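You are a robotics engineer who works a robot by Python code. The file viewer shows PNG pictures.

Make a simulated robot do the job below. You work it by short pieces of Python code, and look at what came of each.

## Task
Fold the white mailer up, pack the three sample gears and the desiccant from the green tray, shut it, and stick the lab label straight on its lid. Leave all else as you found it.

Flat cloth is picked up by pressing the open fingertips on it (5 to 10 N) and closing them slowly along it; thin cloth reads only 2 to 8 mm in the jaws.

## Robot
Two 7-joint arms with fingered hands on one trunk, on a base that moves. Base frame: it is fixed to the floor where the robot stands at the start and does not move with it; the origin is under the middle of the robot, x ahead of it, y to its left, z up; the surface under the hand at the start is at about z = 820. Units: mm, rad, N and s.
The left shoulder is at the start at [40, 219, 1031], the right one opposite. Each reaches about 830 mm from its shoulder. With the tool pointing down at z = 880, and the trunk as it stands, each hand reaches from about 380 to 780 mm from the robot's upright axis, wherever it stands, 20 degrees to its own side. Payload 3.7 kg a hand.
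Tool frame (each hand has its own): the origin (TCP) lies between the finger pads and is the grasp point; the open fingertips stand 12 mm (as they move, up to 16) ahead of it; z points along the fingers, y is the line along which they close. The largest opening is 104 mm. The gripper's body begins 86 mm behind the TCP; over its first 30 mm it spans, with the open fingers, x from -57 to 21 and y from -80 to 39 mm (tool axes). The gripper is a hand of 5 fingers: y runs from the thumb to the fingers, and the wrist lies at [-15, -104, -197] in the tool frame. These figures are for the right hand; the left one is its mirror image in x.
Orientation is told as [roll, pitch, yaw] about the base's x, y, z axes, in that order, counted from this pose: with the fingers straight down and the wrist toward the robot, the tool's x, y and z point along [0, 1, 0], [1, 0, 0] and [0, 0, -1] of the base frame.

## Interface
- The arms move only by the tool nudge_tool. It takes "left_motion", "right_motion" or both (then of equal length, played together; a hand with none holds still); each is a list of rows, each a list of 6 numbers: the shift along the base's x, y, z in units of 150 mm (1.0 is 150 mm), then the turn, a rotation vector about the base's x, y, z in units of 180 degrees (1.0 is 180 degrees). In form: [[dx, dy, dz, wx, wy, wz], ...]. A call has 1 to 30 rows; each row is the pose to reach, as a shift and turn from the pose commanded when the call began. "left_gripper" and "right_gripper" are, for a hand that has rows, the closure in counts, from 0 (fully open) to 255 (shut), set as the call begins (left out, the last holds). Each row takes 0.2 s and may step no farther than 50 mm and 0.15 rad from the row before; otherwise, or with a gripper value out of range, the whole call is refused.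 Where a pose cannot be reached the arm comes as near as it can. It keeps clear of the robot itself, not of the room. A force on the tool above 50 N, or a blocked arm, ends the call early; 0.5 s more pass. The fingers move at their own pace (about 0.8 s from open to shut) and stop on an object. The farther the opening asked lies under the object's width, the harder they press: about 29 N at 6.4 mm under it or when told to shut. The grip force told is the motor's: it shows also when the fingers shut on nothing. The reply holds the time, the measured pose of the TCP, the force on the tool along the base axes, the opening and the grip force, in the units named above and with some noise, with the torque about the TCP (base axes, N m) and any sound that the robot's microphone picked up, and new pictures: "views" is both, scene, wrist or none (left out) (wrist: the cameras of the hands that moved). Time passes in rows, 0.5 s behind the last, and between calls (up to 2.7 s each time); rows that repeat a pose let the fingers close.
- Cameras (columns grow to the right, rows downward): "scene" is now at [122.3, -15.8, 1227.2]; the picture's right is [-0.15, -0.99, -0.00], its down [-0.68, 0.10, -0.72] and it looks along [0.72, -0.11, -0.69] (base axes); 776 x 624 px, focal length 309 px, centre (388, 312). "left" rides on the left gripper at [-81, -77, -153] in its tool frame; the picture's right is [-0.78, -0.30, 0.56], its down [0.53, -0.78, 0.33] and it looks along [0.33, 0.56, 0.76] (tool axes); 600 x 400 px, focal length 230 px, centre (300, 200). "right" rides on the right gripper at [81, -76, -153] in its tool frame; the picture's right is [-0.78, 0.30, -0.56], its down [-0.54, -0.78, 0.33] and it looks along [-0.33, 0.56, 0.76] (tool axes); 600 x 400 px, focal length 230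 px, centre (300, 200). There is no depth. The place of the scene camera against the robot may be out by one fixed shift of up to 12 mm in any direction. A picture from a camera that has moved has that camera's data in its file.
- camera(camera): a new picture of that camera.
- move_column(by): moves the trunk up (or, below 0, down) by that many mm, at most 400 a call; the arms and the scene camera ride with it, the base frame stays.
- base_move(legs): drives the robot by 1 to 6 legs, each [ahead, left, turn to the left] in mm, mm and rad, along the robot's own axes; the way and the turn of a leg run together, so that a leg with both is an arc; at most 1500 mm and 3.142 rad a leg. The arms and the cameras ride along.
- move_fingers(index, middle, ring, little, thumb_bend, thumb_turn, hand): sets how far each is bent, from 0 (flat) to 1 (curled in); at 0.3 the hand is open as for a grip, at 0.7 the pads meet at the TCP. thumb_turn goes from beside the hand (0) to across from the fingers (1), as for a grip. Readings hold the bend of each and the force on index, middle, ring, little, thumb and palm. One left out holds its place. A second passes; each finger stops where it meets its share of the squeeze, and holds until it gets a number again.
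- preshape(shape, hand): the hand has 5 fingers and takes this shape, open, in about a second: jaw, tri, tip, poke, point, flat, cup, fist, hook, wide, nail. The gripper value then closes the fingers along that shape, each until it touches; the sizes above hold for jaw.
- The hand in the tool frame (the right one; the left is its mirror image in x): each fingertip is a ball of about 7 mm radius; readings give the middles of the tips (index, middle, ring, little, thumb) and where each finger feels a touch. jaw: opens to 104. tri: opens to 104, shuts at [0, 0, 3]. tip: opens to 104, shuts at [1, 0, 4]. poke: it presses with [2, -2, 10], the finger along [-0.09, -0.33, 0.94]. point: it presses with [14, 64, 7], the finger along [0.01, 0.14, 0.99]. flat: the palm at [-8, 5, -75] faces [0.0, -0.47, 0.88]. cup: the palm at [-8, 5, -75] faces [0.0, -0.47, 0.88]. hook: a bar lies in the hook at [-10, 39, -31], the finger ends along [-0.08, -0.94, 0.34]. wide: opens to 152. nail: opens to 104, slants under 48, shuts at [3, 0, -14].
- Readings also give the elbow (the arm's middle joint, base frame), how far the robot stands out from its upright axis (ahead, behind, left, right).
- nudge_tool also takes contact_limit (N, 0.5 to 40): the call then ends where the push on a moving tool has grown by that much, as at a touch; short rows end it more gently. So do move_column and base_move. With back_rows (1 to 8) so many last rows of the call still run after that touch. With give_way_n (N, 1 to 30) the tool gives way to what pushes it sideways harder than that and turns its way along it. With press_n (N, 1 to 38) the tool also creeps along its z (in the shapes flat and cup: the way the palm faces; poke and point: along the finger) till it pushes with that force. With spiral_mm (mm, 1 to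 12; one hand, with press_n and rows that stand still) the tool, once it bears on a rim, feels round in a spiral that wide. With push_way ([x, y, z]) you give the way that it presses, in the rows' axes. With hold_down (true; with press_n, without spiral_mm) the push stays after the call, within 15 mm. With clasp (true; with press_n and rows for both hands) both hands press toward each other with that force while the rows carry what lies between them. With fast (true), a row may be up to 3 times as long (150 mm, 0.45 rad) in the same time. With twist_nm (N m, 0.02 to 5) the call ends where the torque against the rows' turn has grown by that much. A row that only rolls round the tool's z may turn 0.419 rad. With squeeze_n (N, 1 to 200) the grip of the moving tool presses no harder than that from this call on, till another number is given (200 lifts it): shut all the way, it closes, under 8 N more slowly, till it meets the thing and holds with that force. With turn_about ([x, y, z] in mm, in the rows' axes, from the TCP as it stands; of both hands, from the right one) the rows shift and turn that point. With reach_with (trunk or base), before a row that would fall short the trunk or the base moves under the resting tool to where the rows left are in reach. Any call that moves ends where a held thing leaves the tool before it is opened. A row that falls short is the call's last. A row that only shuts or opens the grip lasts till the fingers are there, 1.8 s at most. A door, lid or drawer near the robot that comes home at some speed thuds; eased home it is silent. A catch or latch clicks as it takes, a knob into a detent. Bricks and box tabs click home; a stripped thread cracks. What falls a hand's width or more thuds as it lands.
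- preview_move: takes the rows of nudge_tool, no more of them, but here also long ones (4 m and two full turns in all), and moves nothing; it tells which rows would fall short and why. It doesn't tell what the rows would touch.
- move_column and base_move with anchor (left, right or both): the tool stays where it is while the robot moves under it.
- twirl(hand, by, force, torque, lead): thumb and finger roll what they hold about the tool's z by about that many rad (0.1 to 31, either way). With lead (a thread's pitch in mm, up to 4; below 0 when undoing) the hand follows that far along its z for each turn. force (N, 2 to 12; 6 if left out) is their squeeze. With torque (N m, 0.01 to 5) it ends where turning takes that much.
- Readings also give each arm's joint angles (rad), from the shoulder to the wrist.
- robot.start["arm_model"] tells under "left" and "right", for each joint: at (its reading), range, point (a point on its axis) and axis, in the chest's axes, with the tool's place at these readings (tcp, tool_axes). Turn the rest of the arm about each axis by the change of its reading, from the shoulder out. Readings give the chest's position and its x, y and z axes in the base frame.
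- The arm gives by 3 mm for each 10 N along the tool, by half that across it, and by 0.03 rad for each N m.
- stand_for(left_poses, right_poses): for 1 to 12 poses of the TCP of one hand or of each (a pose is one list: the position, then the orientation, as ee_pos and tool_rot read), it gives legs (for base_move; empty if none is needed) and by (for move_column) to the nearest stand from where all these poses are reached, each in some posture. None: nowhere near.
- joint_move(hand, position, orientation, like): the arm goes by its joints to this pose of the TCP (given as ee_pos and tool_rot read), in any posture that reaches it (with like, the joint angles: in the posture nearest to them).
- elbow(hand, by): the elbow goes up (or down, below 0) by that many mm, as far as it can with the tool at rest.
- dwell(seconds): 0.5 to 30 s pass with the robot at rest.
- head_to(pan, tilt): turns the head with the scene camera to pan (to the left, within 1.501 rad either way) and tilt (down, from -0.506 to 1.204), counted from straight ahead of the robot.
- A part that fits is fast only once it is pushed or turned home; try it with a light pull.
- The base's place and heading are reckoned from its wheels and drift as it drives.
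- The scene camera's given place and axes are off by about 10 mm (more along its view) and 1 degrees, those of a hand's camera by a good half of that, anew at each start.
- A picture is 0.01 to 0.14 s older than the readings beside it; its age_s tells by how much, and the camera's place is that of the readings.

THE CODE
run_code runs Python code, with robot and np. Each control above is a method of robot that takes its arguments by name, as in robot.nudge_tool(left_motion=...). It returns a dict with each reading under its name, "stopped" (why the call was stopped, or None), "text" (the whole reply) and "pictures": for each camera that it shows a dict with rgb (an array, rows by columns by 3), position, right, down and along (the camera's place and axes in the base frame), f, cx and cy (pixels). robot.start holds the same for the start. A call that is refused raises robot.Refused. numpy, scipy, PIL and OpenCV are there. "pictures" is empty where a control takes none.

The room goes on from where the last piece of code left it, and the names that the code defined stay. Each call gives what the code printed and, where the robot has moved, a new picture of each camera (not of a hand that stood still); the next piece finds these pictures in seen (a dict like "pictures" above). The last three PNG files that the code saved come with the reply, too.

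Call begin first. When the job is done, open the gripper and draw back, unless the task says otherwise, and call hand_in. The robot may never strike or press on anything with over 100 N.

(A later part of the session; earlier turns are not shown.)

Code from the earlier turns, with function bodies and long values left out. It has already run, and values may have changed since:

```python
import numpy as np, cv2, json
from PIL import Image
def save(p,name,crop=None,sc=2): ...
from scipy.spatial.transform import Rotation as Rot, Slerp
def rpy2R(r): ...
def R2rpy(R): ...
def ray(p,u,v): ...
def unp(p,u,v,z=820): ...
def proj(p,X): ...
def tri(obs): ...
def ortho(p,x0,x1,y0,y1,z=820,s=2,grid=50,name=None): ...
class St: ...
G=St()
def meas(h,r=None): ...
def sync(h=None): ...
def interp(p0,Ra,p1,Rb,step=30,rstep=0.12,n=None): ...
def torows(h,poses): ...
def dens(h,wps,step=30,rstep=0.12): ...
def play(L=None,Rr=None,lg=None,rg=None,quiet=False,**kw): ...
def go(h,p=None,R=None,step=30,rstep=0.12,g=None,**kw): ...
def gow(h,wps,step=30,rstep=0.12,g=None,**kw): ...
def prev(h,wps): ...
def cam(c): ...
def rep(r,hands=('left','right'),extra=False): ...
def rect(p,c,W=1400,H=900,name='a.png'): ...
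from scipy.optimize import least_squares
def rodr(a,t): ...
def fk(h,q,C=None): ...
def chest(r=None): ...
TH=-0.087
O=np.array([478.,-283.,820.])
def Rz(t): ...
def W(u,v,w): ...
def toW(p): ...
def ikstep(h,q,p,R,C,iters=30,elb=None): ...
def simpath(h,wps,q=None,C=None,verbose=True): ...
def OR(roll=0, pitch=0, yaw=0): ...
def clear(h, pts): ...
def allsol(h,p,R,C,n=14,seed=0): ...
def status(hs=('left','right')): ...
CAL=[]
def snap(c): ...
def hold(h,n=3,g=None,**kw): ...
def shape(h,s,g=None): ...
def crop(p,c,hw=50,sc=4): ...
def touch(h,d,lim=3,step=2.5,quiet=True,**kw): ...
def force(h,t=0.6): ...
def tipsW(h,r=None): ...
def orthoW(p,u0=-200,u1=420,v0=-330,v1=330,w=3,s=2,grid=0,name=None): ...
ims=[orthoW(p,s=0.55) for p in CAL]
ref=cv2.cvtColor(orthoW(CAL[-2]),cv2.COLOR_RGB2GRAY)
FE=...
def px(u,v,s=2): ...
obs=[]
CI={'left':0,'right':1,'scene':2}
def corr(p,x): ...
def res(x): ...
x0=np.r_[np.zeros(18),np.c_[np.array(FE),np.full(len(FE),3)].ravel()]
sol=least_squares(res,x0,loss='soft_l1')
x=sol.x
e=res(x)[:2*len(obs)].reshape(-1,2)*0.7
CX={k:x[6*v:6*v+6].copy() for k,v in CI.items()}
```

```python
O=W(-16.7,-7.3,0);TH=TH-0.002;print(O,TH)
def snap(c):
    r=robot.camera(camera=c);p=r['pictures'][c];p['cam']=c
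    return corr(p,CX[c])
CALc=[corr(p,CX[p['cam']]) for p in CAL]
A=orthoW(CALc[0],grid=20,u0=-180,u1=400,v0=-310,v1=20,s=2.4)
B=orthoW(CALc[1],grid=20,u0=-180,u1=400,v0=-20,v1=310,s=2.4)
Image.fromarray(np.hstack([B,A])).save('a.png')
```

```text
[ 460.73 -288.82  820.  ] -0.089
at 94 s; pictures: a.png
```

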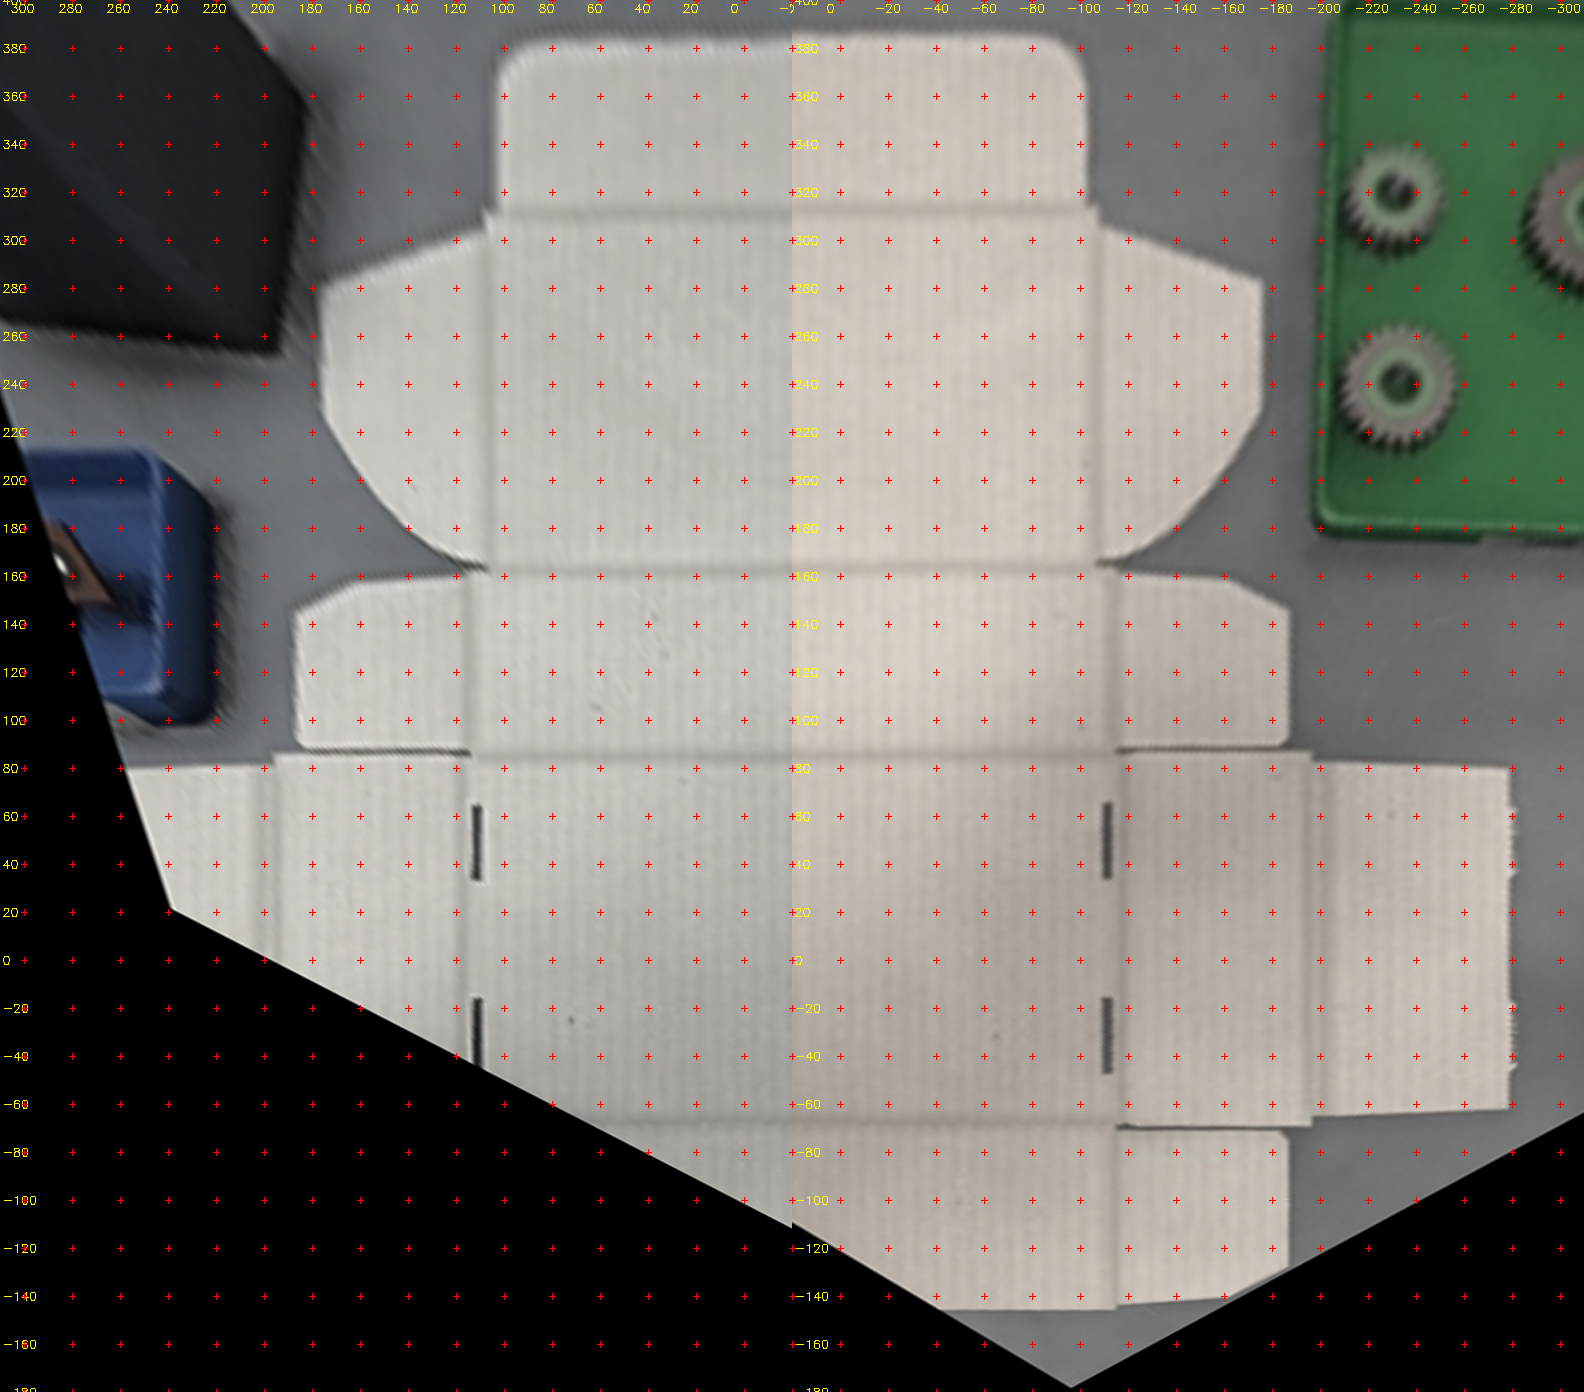

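```python
O=W(8.7,0,0)
def fingers(h,**kw):
    r=robot.move_fingers(hand=h,**kw);G.r=r
    print(h,'tips',r[h+'_fingertips'],'bend',r[h+'_bend'],r['stopped']);return r
simpath('left',[(W(15,45,60),OR(0,0,-55)),(W(15,45,14),OR(0,0,-55))])
go('left',W(15,45,30),OR(0,0,-55),quiet=True);status(['left'])
r=touch('left',(0,0,-25),3,1.5);print(tipsW('left'))
r=hold('left',10,press_n=8,hold_down=True);print(tipsW('left'))
shape('right','nail',140)
fingers('right',index=0.0)
go('right',W(-190,-70,40),OR(0,0,10));status()
```

```text
err 0 q=[ 0.88  0.54 -0.71  1.62  1.12 -1.35 -0.25] elbow=[-254.  301.  153.] wrist=[-33. 139. 257.]
 err 0 q=[ 0.8   0.53 -0.73  1.57  1.08 -1.26 -0.31] elbow=[-267.  299.  136.] wrist=[-33. 139. 211.]
left tcp [16.9 42.1 26.8] rpy [  0.2  -0.1 -55.3] elbow [-264.  298.  141.] wrist [-33. 137. 222.] clr 67 q [ 0.82  0.54 -0.73  1.6   1.09 -1.28 -0.3 ]
t=98 STOP: stopped in row 12 (left hand): the force on the tool changed by as much as was asked; the commanded pose now lies on the row's line, as far along as the tool got
  L p=[491.2, -246.8, 833.8] rpy=[0.006, -0.012, -1.053] F=[0.5, -0.5, 2.3] w=103.8 ff=[0.0, 0.7, 0.1, 0.0, 0.1, 0.0]
  * left_touch: [None, [7.1, 61.9, 12.1], None, None, None]
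  * stopped in row 12 (left hand): the force on the tool changed by as much as was asked; the commanded pose now lies on the row's line, as far along as the tool got
[[ 45.83  -6.33  12.26]
 [ 60.7    2.26  10.58]
 [ 75.01  11.41  14.69]
 [ 85.14  23.46  33.33]
 [-15.99  93.07  11.79]]
t=100
  L p=[491.1, -246.9, 832.9] rpy=[0.008, -0.019, -1.052] F=[-2.1, 1.9, 8.2] w=103.6 ff=[0.0, 7.8, 0.0, 0.1, 0.4, 0.1]
  * left_mean force: [-1.06, 1.12, 7.14]
  * left_still pressing with: 8
  * left_touch: [None, [8.0, 62.9, 10.9], None, None, [-0.1, -60.3, 9.0]]
  * right_mean force: [-0.03, -0.01, 0.05]
[[ 45.8   -6.41  11.75]
 [ 60.67   2.19  10.11]
 [ 74.95  11.37  14.26]
 [ 84.96  23.51  32.9 ]
 [-16.72  93.09   9.56]]
right nail 140 w 44.3 tips [[1.7, 30.6, -14.4], [-8.9, -3.9, -47.1], [-24.4, -6.8, -55.6], [-36.0, -8.1, -61.7], [0.7, -31.3, -14.1]] bend [0.61, 0.93, 0.95, 0.96, 0.39, 1.0]
right tips [[9.5, 59.9, -8.2], [-8.9, -3.9, -47.1], [-24.4, -6.8, -55.6], [-36.0, -8.1, -61.7], [2.1, -31.3, -14.1]] bend [0.34, 0.93, 0.95, 0.96, 0.39, 1.0] None
t=107
  R p=[273.4, -344.2, 858.5] rpy=[-0.002, -0.001, 0.084] F=[-0.3, 0.2, -0.3] w=113.4 ff=[0.1, 0.0, 0.0, 0.0, 0.0, 0.1]
  * left_still pressing with: 8
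  * left_touch: [None, [7.3, 62.1, 11.5], None, None, None]
left tcp [17.7 44.9 13.2] rpy [  0.4  -1.1 -55.3] elbow [-268.  301.  135.] wrist [-34. 143. 209.] clr 65 q [ 0.79  0.54 -0.73  1.58  1.09 -1.23 -0.33]
right tcp [-190.4  -71.8   38.5] rpy [-0.1 -0.1  9.9] elbow [-185. -379.  253.] wrist [-291. -103.  236.] clr 129 q [ 1.35  0.34 -1.74  2.34 -2.52  1.71 -1.34]
at 107 s; pictures: scene, right, left
```

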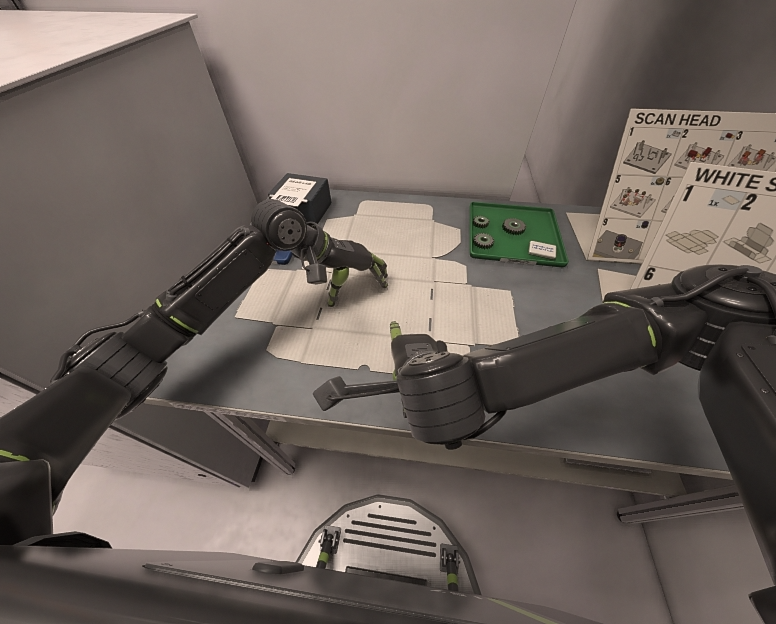

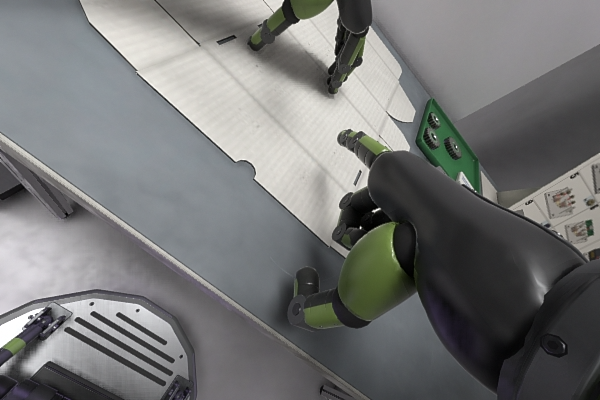

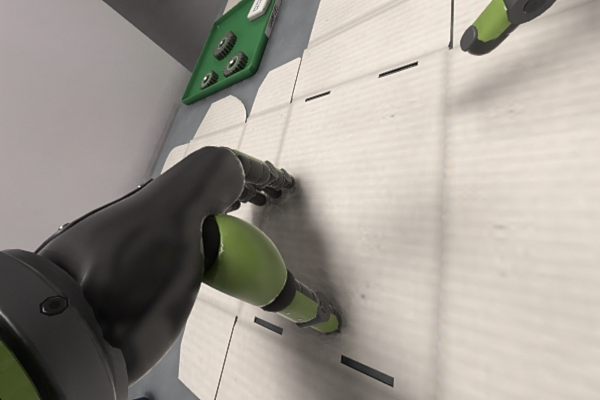

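```python
print(G.r['right_fingertips'],G.r['right_bend'])
go('right',W(-145,-70,30),OR(0,0,0),quiet=True)
print(tipsW('right'))
r=touch('right',(0,0,-40),2.5,1.2);print(tipsW('right'));status(['right'])
p=snap('right');save(p,'a.png',(200,180,420,380),5)
```

```text
[[11.6, 96.6, -24.8], [-8.9, -3.9, -47.1], [-24.4, -6.8, -55.6], [-36.0, -8.1, -61.7], [2.1, -31.3, -14.1]] [0.0, 0.93, 0.95, 0.96, 0.39, 1.0]
[[ -49.13  -60.14   53.  ]
 [-149.82  -81.51   76.53]
 [-152.76  -96.99   85.06]
 [-154.08 -108.58   91.18]
 [-177.33  -70.41   43.65]]
t=116 STOP: stopped in row 3 (right hand): the force on the tool changed by as much as was asked; the commanded pose now lies on the row's line, as far along as the tool got
  R p=[318.8, -347.2, 814.4] rpy=[-0.002, 0.002, -0.092] F=[-0.7, 0.8, 0.6] w=112.9 ff=[0.1, 0.0, 0.0, 0.0, 0.2, 0.1]
  * left_still pressing with: 8
  * left_touch: [None, [8.6, 62.5, 11.7], None, None, None]
  * stopped in row 3 (right hand): the force on the tool changed by as much as was asked; the commanded pose now lies on the row's line, as far along as the tool got
[[ -47.99  -58.01   18.28]
 [-148.71  -79.56   41.53]
 [-151.64  -95.03   50.06]
 [-152.96 -106.62   56.19]
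 [-176.05  -69.34    8.36]]
right tcp [-144.9  -70.8   -5.6] rpy [-0.1  0.1 -0.2] elbow [-185. -368.  230.] wrist [-250.  -83.  192.] clr 136 q [ 1.28  0.31 -1.78  2.12 -2.58  1.66 -1.27]
at 116 s; pictures: scene, right, left, a.png
```

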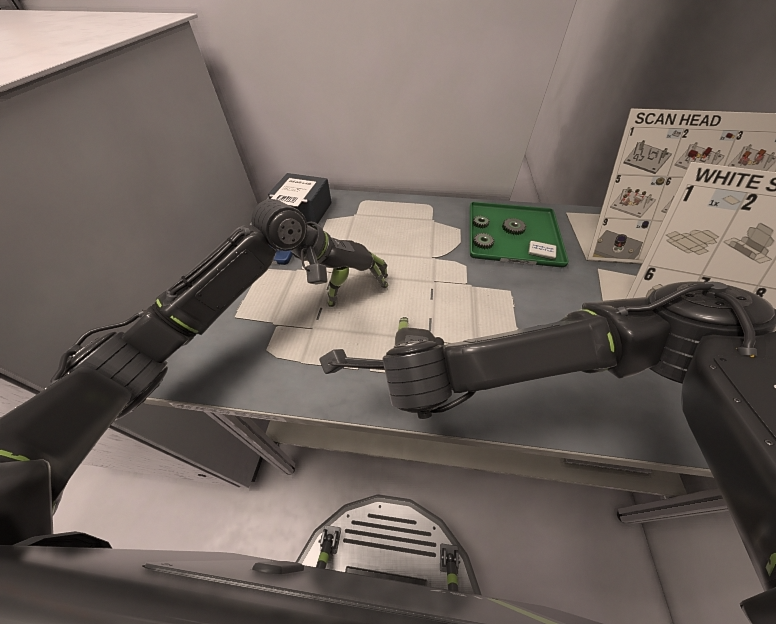

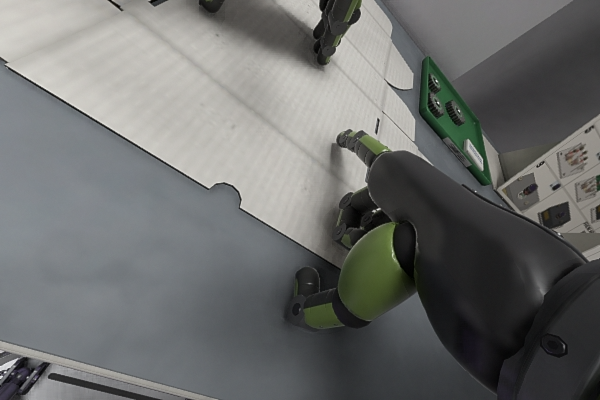

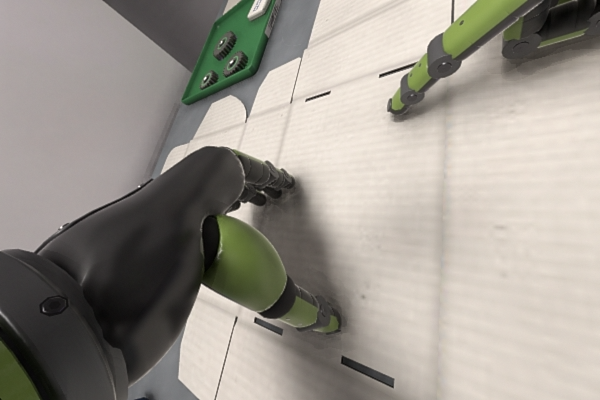

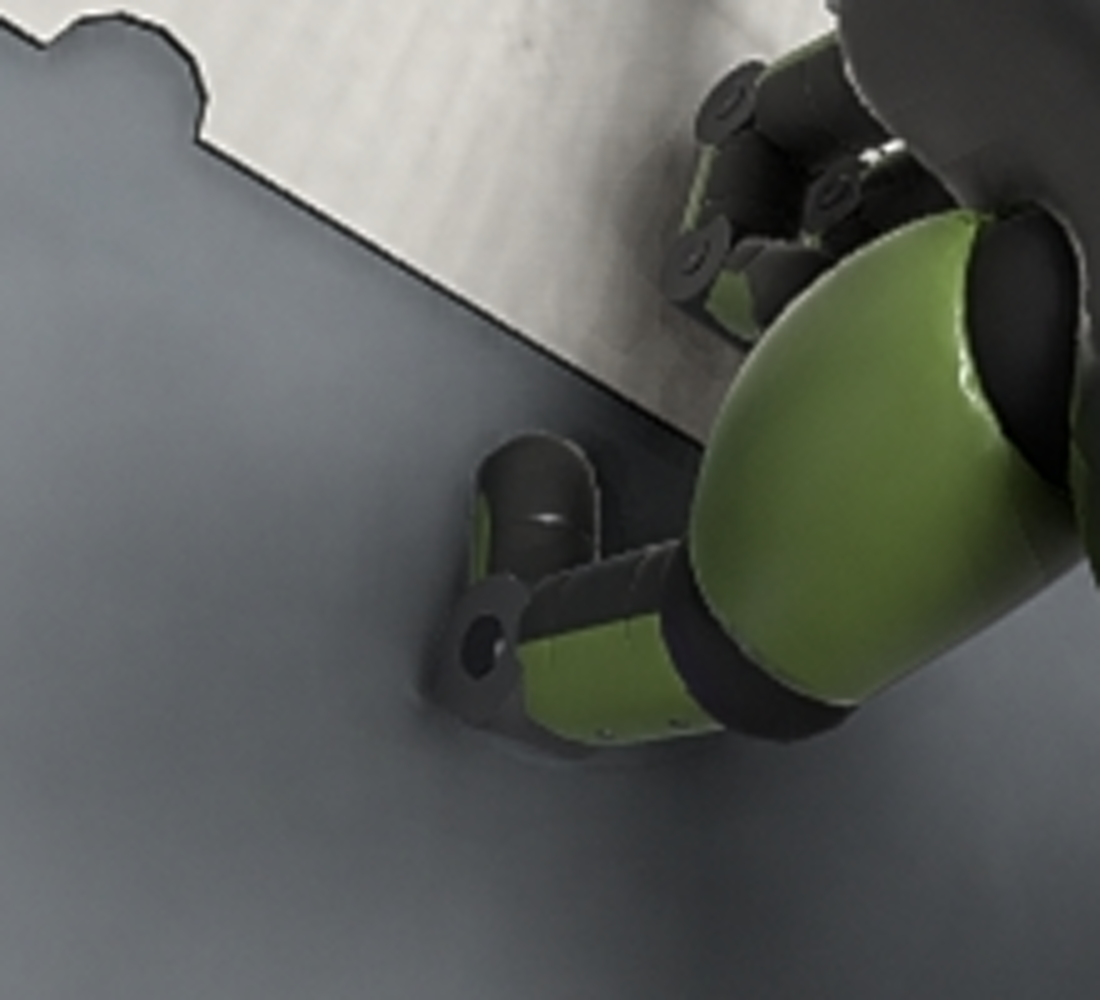

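```python
def dW(du,dv,dw): return Rz(TH)@np.array([du,dv,dw],float)
def rel(h,du,dv,dw,**kw):
    p,R=G.cmd[h];return go(h,p+dW(du,dv,dw),R,**kw)
def brief(h):
    r=G.r;p,R=meas(h)
    t=r.get(h+'_touch');tt=[]
    if t: tt=[(i,toW(p+R@np.array(a)).round(1).tolist()) for i,a in enumerate(t) if a is not None]
    print(h[0],'tcp',toW(p).round(1),'F',(np.array(r.get(h+'_mean force',r[h+'_ft_force']))@Rz(TH)).round(1),'ff',r[h+'_finger forces'],'touch',tt,'th',tipsW(h)[4].round(1),'ix',tipsW(h)[0].round(1),r['stopped'] and r['stopped'][:70])
    for k in r:
        if 'leant' in k or 'sound' in k or 'heard' in k or 'micro' in k: print('   ***',k,r[k])
rel('right',0,0,-1.2,quiet=True);hold('right',4,quiet=True);brief('right')
for i in range(6):
    rel('right',3,0,0,step=1.5,quiet=True);hold('right',3,quiet=True);brief('right')
    if abs(G.r['right_mean force'][0])>5:break
p=snap('right');save(p,'a.png',(200,180,420,380),5)
```

```text
r tcp [-146.   -69.9   -6.3] F [ 0.4 -0.1  1.4] ff [0.0, 0.1, 0.0, 0.0, 1.7, 0.0] touch [(4, [-170.8, -73.2, -0.6])] th [-177.1  -69.9    7.4] ix [-49.  -57.1  17.4] None
r tcp [-144.5  -70.1   -6.3] F [-1.2  0.   2.7] ff [0.0, 0.0, 0.0, 0.0, 2.8, 0.0] touch [(4, [-171.0, -72.4, -0.1])] th [-175.7  -70.1    7.4] ix [-47.5 -57.8  17.4] None
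r tcp [-140.6  -69.9   -7.1] F [-0.8  0.2  2.8] ff [0.1, 0.0, 0.0, 0.0, 3.1, 0.0] touch [(4, [-166.6, -72.9, -0.8])] th [-171.7  -69.9    6.7] ix [-43.6 -57.3  16.3] None
r tcp [-138.5  -69.1   -6.4] F [-2.   0.2  4.7] ff [0.0, 0.1, 0.1, 0.0, 5.0, 0.0] touch [(4, [-164.6, -71.3, 0.4])] th [-169.6  -69.2    7.4] ix [-41.5 -56.3  16.9] None
r tcp [-134.4  -69.7   -6.1] F [-1.7  0.   4.4] ff [0.1, 0.0, 0.0, 0.0, 4.5, 0.1] touch [(4, [-160.4, -72.7, 0.1])] th [-165.5  -69.8    7.7] ix [-37.4 -57.   17.2] None
r tcp [-131.9  -71.3   -6.9] F [-2.2  0.3  4.9] ff [0.1, 0.0, 0.1, 0.1, 4.9, 0.0] touch [(4, [-156.9, -74.3, -1.2])] th [-162.9  -70.6    7.7] ix [-34.9 -58.6  16.4] None
r tcp [-130.   -70.4   -6. ] F [-2.4 -0.   4.7] ff [0.0, 0.0, 0.1, 0.0, 6.0, 0.0] touch [(4, [-156.3, -73.0, 1.0])] th [-160.6  -70.1    8.3] ix [-33.  -57.7  17.3] None
at 129 s; pictures: scene, right, a.png
```

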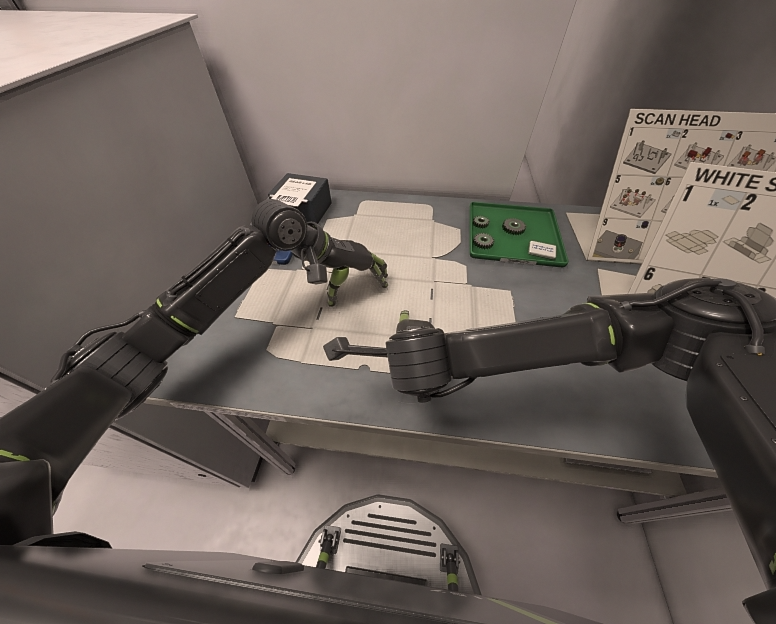

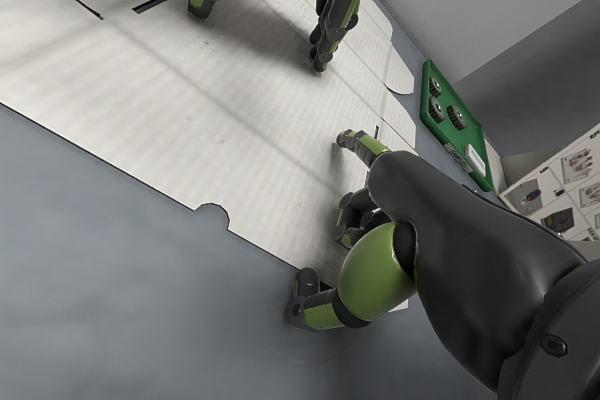

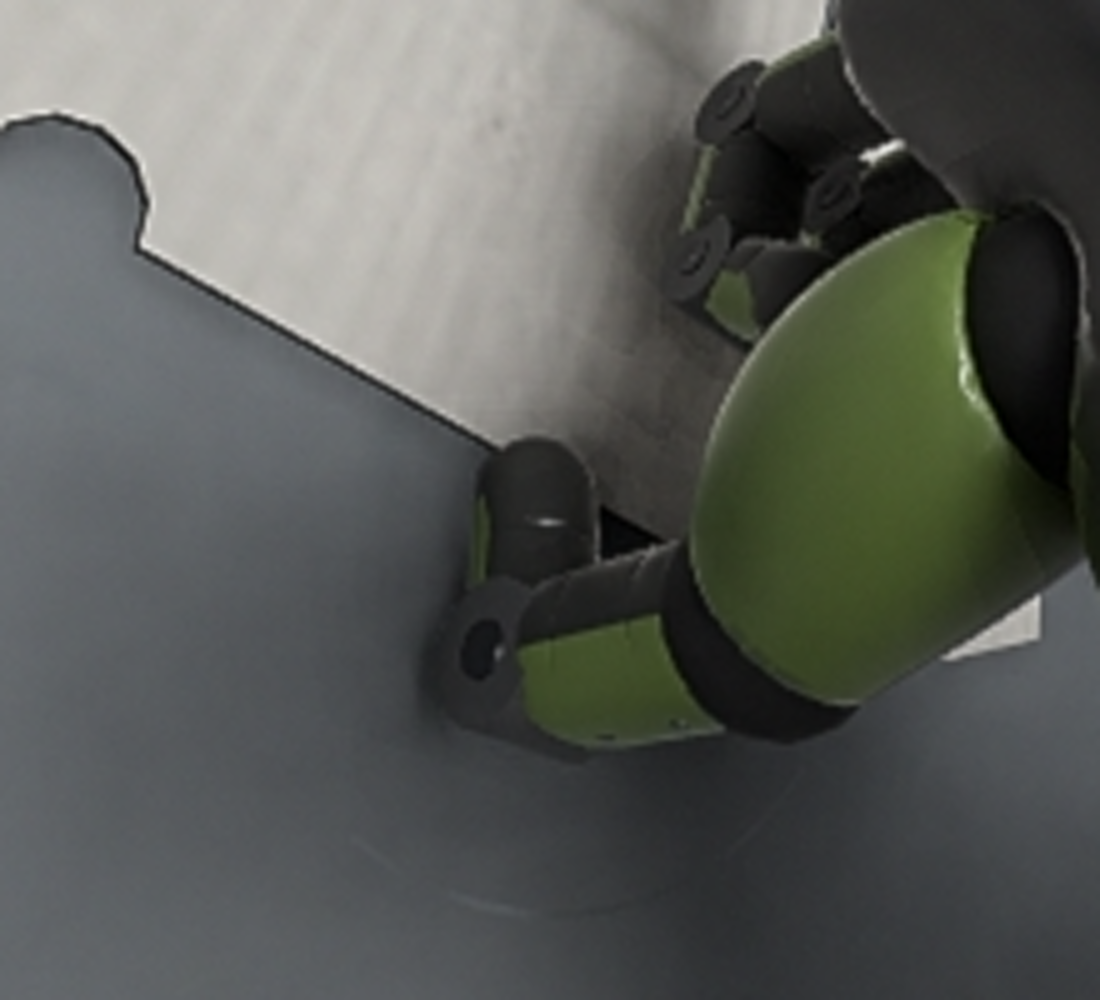

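```python
for i in range(4):
    rel('right',2,0,0,step=1,quiet=True);hold('right',3,quiet=True);brief('right')
    if abs(G.r['right_mean force'][0])>7:break
brief('left')
p=snap('right');save(p,'a.png',(200,180,420,380),5)
```

```text
r tcp [-127.7  -69.7   -5.9] F [-3.7 -0.4  3.4] ff [0.0, 0.1, 0.0, 0.0, 4.9, 0.0] touch [(4, [-154.3, -71.2, 1.4])] th [-159.8  -68.1    7.8] ix [-30.7 -57.   17.4] None
r tcp [-127.9  -69.3   -5.8] F [-6.3 -0.8  4. ] ff [0.0, 0.0, 0.1, 0.0, 7.9, 0.0] touch [(4, [-156.2, -70.0, 1.9])] th [-161.3  -69.7    9.2] ix [-30.9 -56.3  17.4] None
r tcp [-126.4  -69.2   -6. ] F [-9.  -1.   6.1] ff [0.0, 0.0, 0.0, 0.0, 11.6, 0.0] touch [(4, [-154.5, -70.3, 1.2])] th [-159.8  -69.7    9.1] ix [-29.4 -56.1  17. ] None
l tcp [15.8 45.  12.8] F [1.1 0.6 7.2] ff [0.0, 6.8, 0.0, 0.1, 0.4, 0.1] touch [(1, [58.4, -1.6, 3.8]), (4, [-17.5, 92.6, 3.1])] th [-18.5  93.2  10.8] ix [44.  -5.8 11.7] None
at 137 s; pictures: scene, a.png
```

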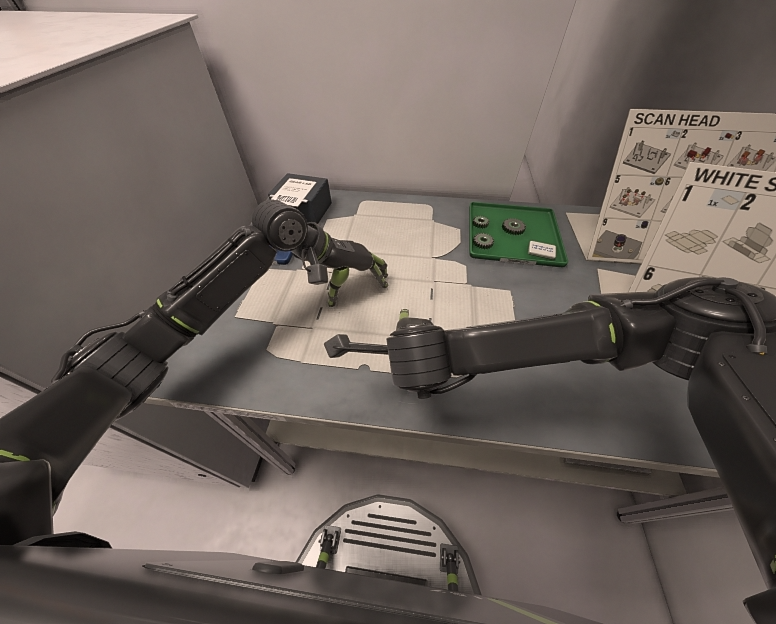

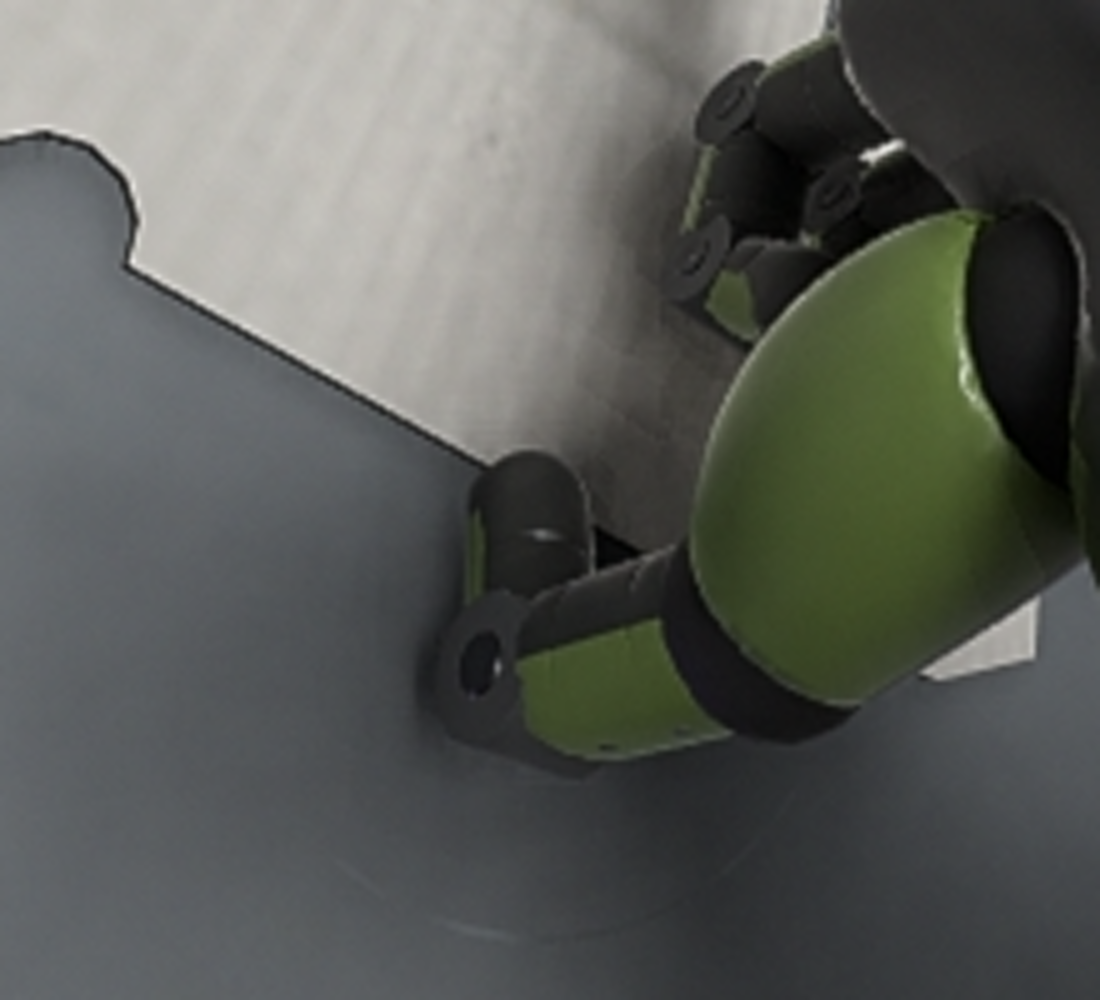

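```python
rel('right',-1.5,0,1,quiet=True);hold('right',3,quiet=True);brief('right')
for i in range(5):
    rel('right',0,0,2.5,step=1,quiet=True);hold('right',3,quiet=True);brief('right')
p=snap('right');save(p,'a.png',(100,130,420,380),4)
```

```text
r tcp [-126.5  -70.4   -5.8] F [-6.4 -0.1  3.9] ff [0.0, 0.1, 0.1, 0.0, 8.2, 0.1] touch [(4, [-154.5, -69.7, 1.7])] th [-159.8  -69.4    7.6] ix [-29.5 -57.7  17.4] None
r tcp [-125.7  -70.9   -4.6] F [-5.4 -0.8  0.8] ff [0.0, 0.0, 0.0, 0.1, 5.3, 0.0] touch [(4, [-154.0, -72.0, 1.2])] th [-159.2  -70.1    8.7] ix [-28.7 -58.1  18.8] None
r tcp [-126.6  -70.5   -3. ] F [-4.2 -1.  -0.1] ff [0.1, 0.1, 0.0, 0.1, 4.3, 0.0] touch [(4, [-154.8, -72.9, 3.0])] th [-160.1  -69.8   10.3] ix [-29.6 -57.8  20.4] None
r tcp [-125.   -71.6   -1.5] F [-4.7 -1.3 -0.6] ff [0.1, 0.0, 0.0, 0.0, 4.9, 0.0] touch [(4, [-152.8, -74.6, 3.6])] th [-158.5  -70.9   11.8] ix [-28.  -58.8  21.9] None
r tcp [-124.6  -70.6    2.1] F [-3.8 -1.2 -0.9] ff [0.0, 0.1, 0.0, 0.0, 3.2, 0.0] touch [(4, [-153.7, -73.2, 7.2])] th [-158.2  -69.8   15.3] ix [-27.7 -57.9  25.8] None
r tcp [-125.8  -70.8    3.4] F [-3.5 -0.5 -1.2] ff [0.0, 0.1, 0.1, 0.0, 3.2, 0.0] touch [(4, [-153.3, -73.7, 8.4])] th [-159.3  -70.    16.6] ix [-28.9 -58.1  27.1] None
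at 149 s; pictures: scene, right, left, a.png
```

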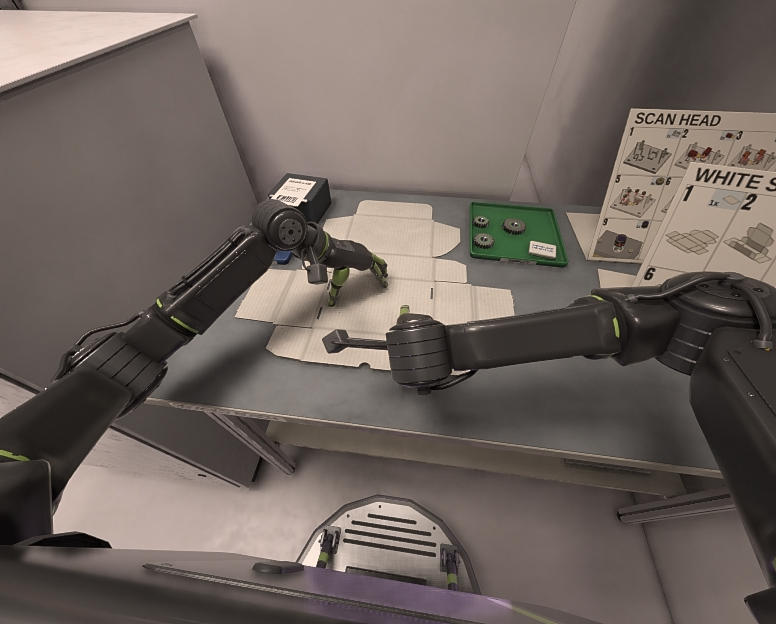

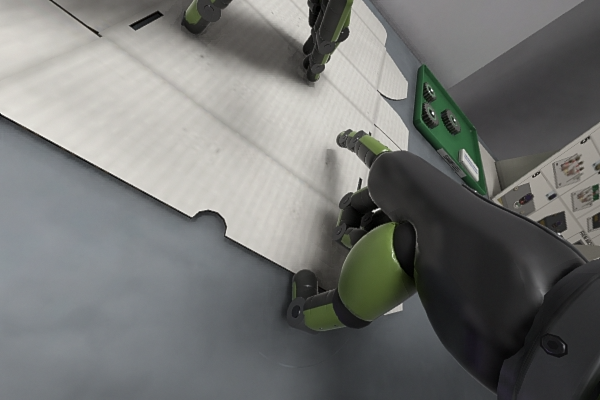

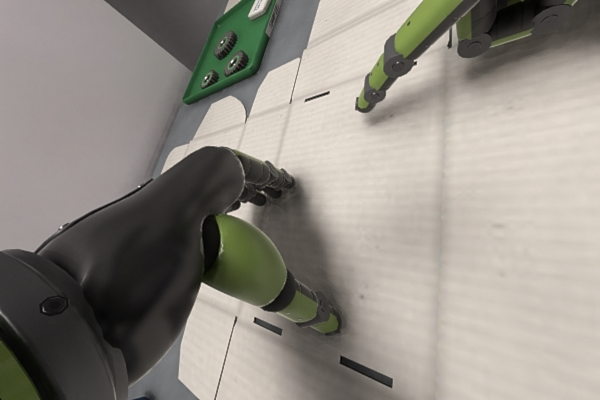

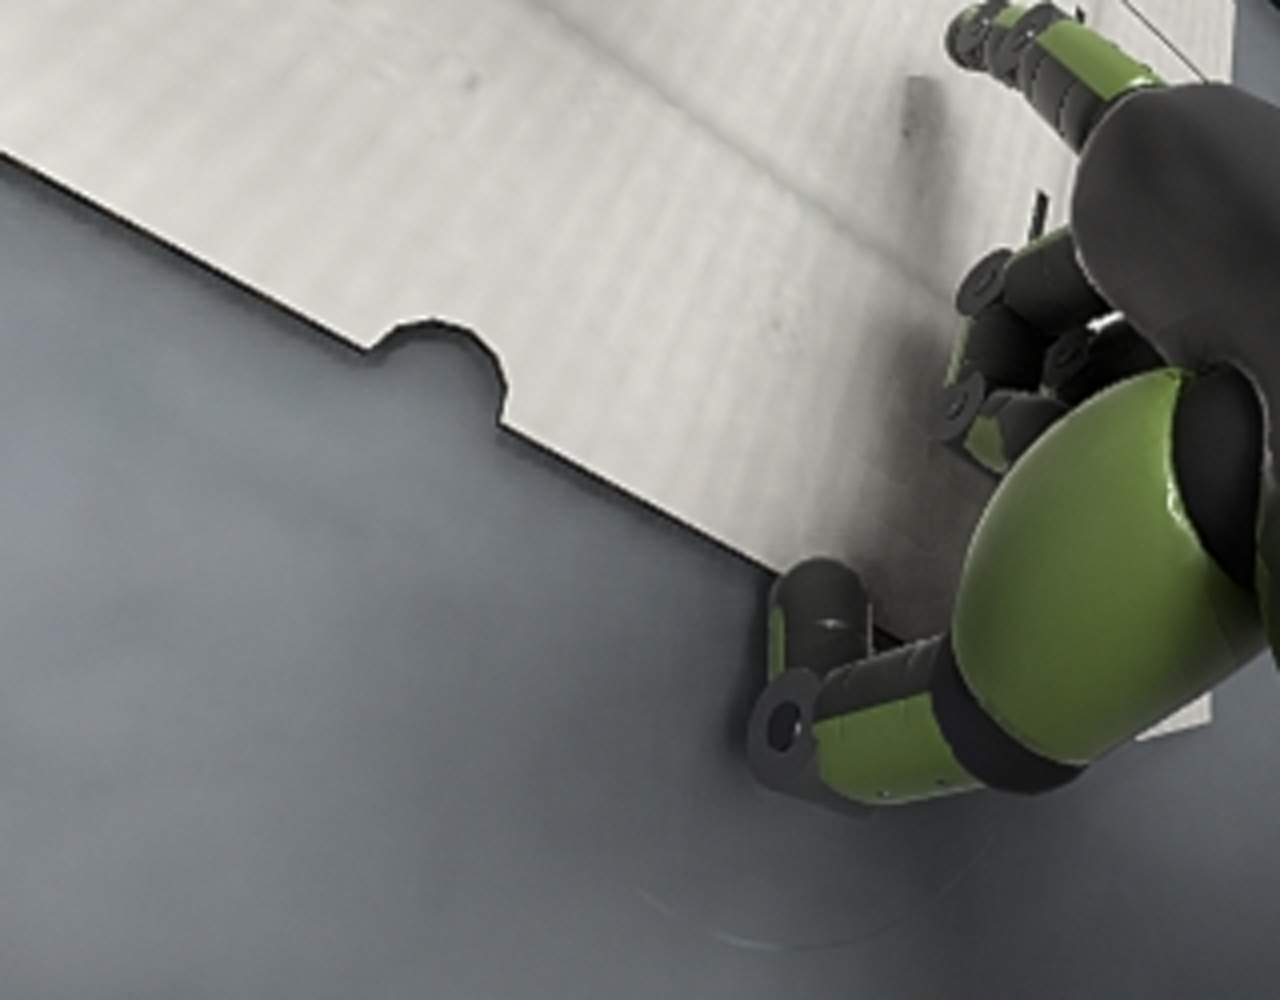

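```python
p0,Rr0=G.cmd['right'];c0=toW(p0)
a0=np.arcsin(8.5/78)
for a in np.radians([12,18,24,30,36]):
    d=np.array([78*(np.cos(a0)-np.cos(a)),0,78*(np.sin(a)-np.sin(a0))])
    go('right',W(*(c0+d)),step=2,quiet=True);hold('right',3,quiet=True);brief('right')
p=snap('right');save(p,'a.png',None,2)
```

```text
r tcp [-120.4  -71.1   13.8] F [-0.   0.2 -0. ] ff [0.0, 0.0, 0.0, 0.0, 0.0, 0.1] touch [] th [-151.3  -69.4   28.2] ix [-23.4 -58.5  37.6] None
r tcp [-120.1  -70.    21.3] F [-0.2 -0.4 -0.1] ff [0.0, 0.1, 0.0, 0.1, 0.0, 0.1] touch [] th [-151.   -68.2   35.7] ix [-23.1 -57.3  45.1] None
r tcp [-117.1  -72.2   29. ] F [-0.   0.  -0.1] ff [0.1, 0.0, 0.0, 0.1, 0.0, 0.1] touch [] th [-148.1  -70.5   43.4] ix [-20.2 -59.6  52.8] None
r tcp [-113.1  -70.4   37. ] F [ 0.1 -0.2  0.3] ff [0.1, 0.0, 0.0, 0.1, 0.0, 0.1] touch [] th [-144.   -68.7   51.4] ix [-16.2 -57.8  60.8] None
r tcp [-108.8  -70.2   43.3] F [ 0.1 -0.2  0.2] ff [0.0, 0.0, 0.0, 0.1, 0.0, 0.0] touch [] th [-139.7  -68.4   57.7] ix [-11.9 -57.5  67.1] None
at 160 s; pictures: scene, right, left, a.png
```

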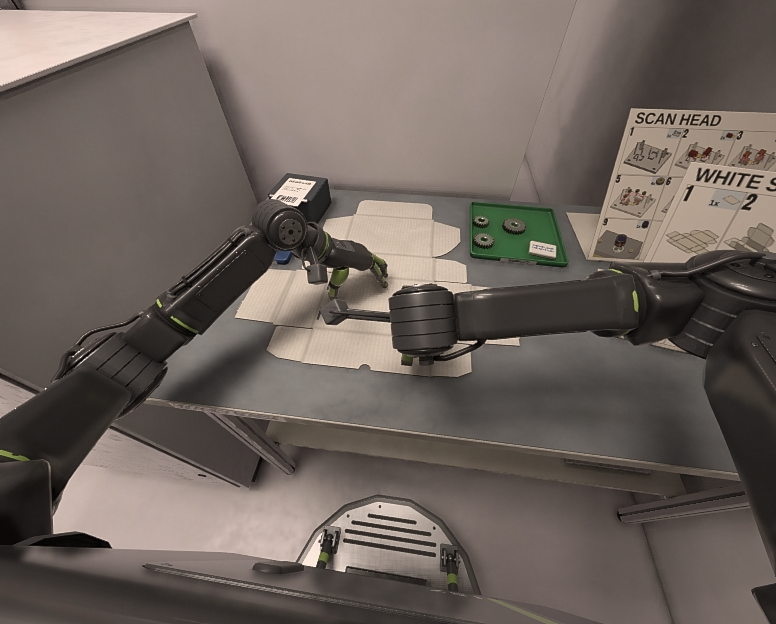

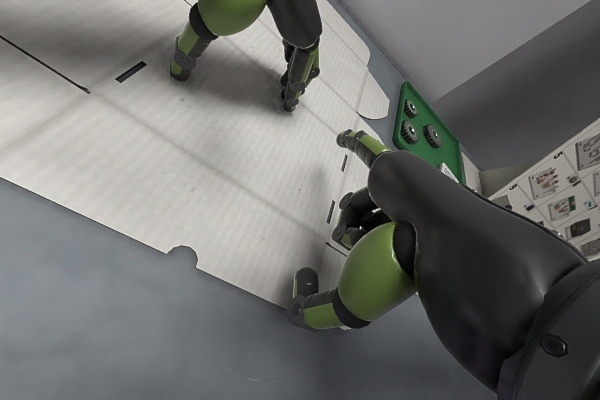

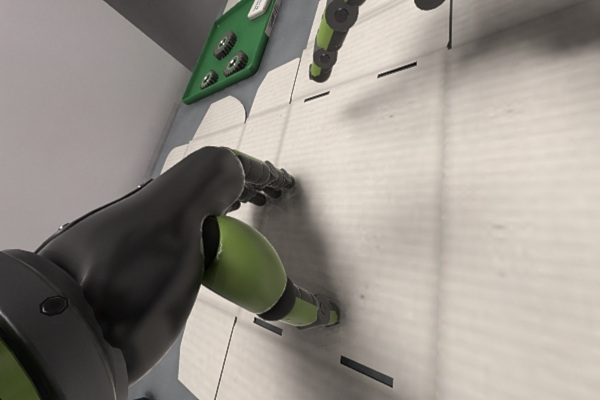

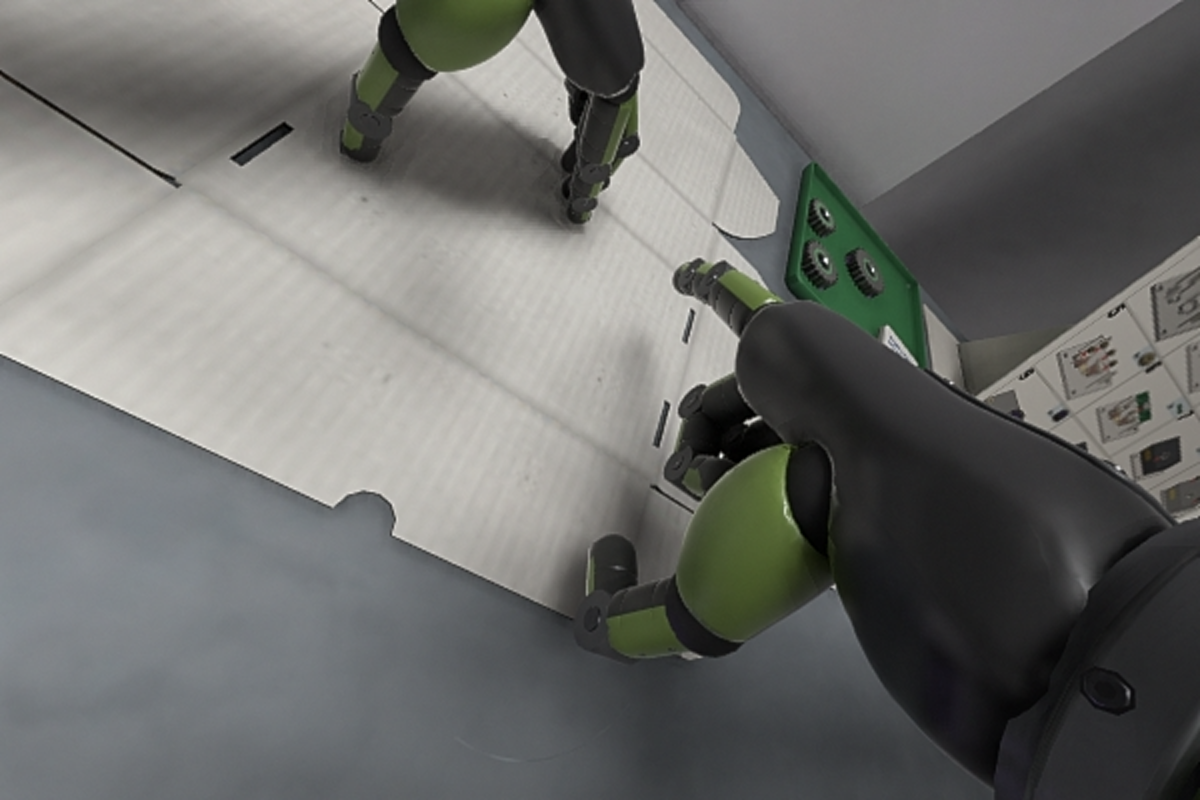

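```python
SL=np.array([(40.7,111.3),(-40.7,111.3),(40.7,-111.3),(-40.7,-111.3)])
def slots(p,rad=14):
    out=[]
    for su,sv in SL:
        g=orthoW(p,su-16-rad,su+16+rad,sv-rad,sv+rad,w=2,s=3)[...,:].astype(float).mean(2)
        if g.min()<2: continue
        bg=np.median(g);m=(g<bg*0.68).astype(np.uint8)
        n,lab,st,cen=cv2.connectedComponentsWithStats(m)
        for k in range(1,n):
            if 80<st[k,3]<112 and st[k,2]<32 and st[k,4]>400:
                out.append(((su,sv),(su+16+rad-cen[k][1]/3,sv+rad-cen[k][0]/3)))
    return out
def fit2d(A,B):
    A=np.array(A,float);B=np.array(B,float);a=A-A.mean(0);b=B-B.mean(0)
    t=np.arctan2((a[:,0]*b[:,1]-a[:,1]*b[:,0]).sum(),(a*b).sum());R=Rz(t)[:2,:2]
    d=B.mean(0)-R@A.mean(0);return d,t,np.abs(A@R.T+d-B).max()
def reg(ps,apply=False):
    global O,TH
    o=sum([slots(p) for p in ps],[])
    if len(o)<2: print('few',o);return
    d,t,e=fit2d([a for a,b in o],[b for a,b in o]);print('n',len(o),'shift',d,'deg %.2f'%np.degrees(t),'res %.1f'%e)
    if apply: O=W(d[0],d[1],0);TH+=t
for i in (0,1,4,5,9,13,14): reg([CALc[i]])
reg([snap('left')]);reg([snap('scene')]);reg([snap('right')])
brief('left');print(G.r['left_bend'],G.r['left_fingertips'])
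```

```text
n 3 shift [0.47 0.37] deg 0.20 res 0.8
n 3 shift [0.78 1.07] deg 0.18 res 0.5
n 4 shift [0.47 1.99] deg 0.18 res 0.9
n 3 shift [0.2  1.22] deg 0.33 res 0.4
n 4 shift [0.09 0.69] deg 0.26 res 0.6
n 4 shift [0.1  0.39] deg 0.14 res 1.0
n 4 shift [0.84 0.94] deg 0.26 res 0.7
n 3 shift [ 2.8  -1.68] deg -1.93 res 9.9
few []
n 2 shift [0.97 0.56] deg 0.27 res 0.1
l tcp [17.3 43.2 13. ] F [0.4 0.3 8.3] ff [0.0, 7.4, 0.1, 0.0, 1.1, 0.0] touch [(1, [59.8, -3.7, 3.3]), (4, [-16.5, 89.3, 3.4])] th [-15.1  87.8  10.5] ix [45.3 -7.7 11.8] None
[0.3, 0.3, 0.3, 0.3, 0.37, 0.97] [[-6.1, 57.7, 2.2], [10.6, 59.6, 4.0], [28.0, 59.8, 0.0], [43.3, 55.9, -18.6], [-1.2, -55.2, 1.5]]
at 163 s; pictures: none, as the robot has not moved
```

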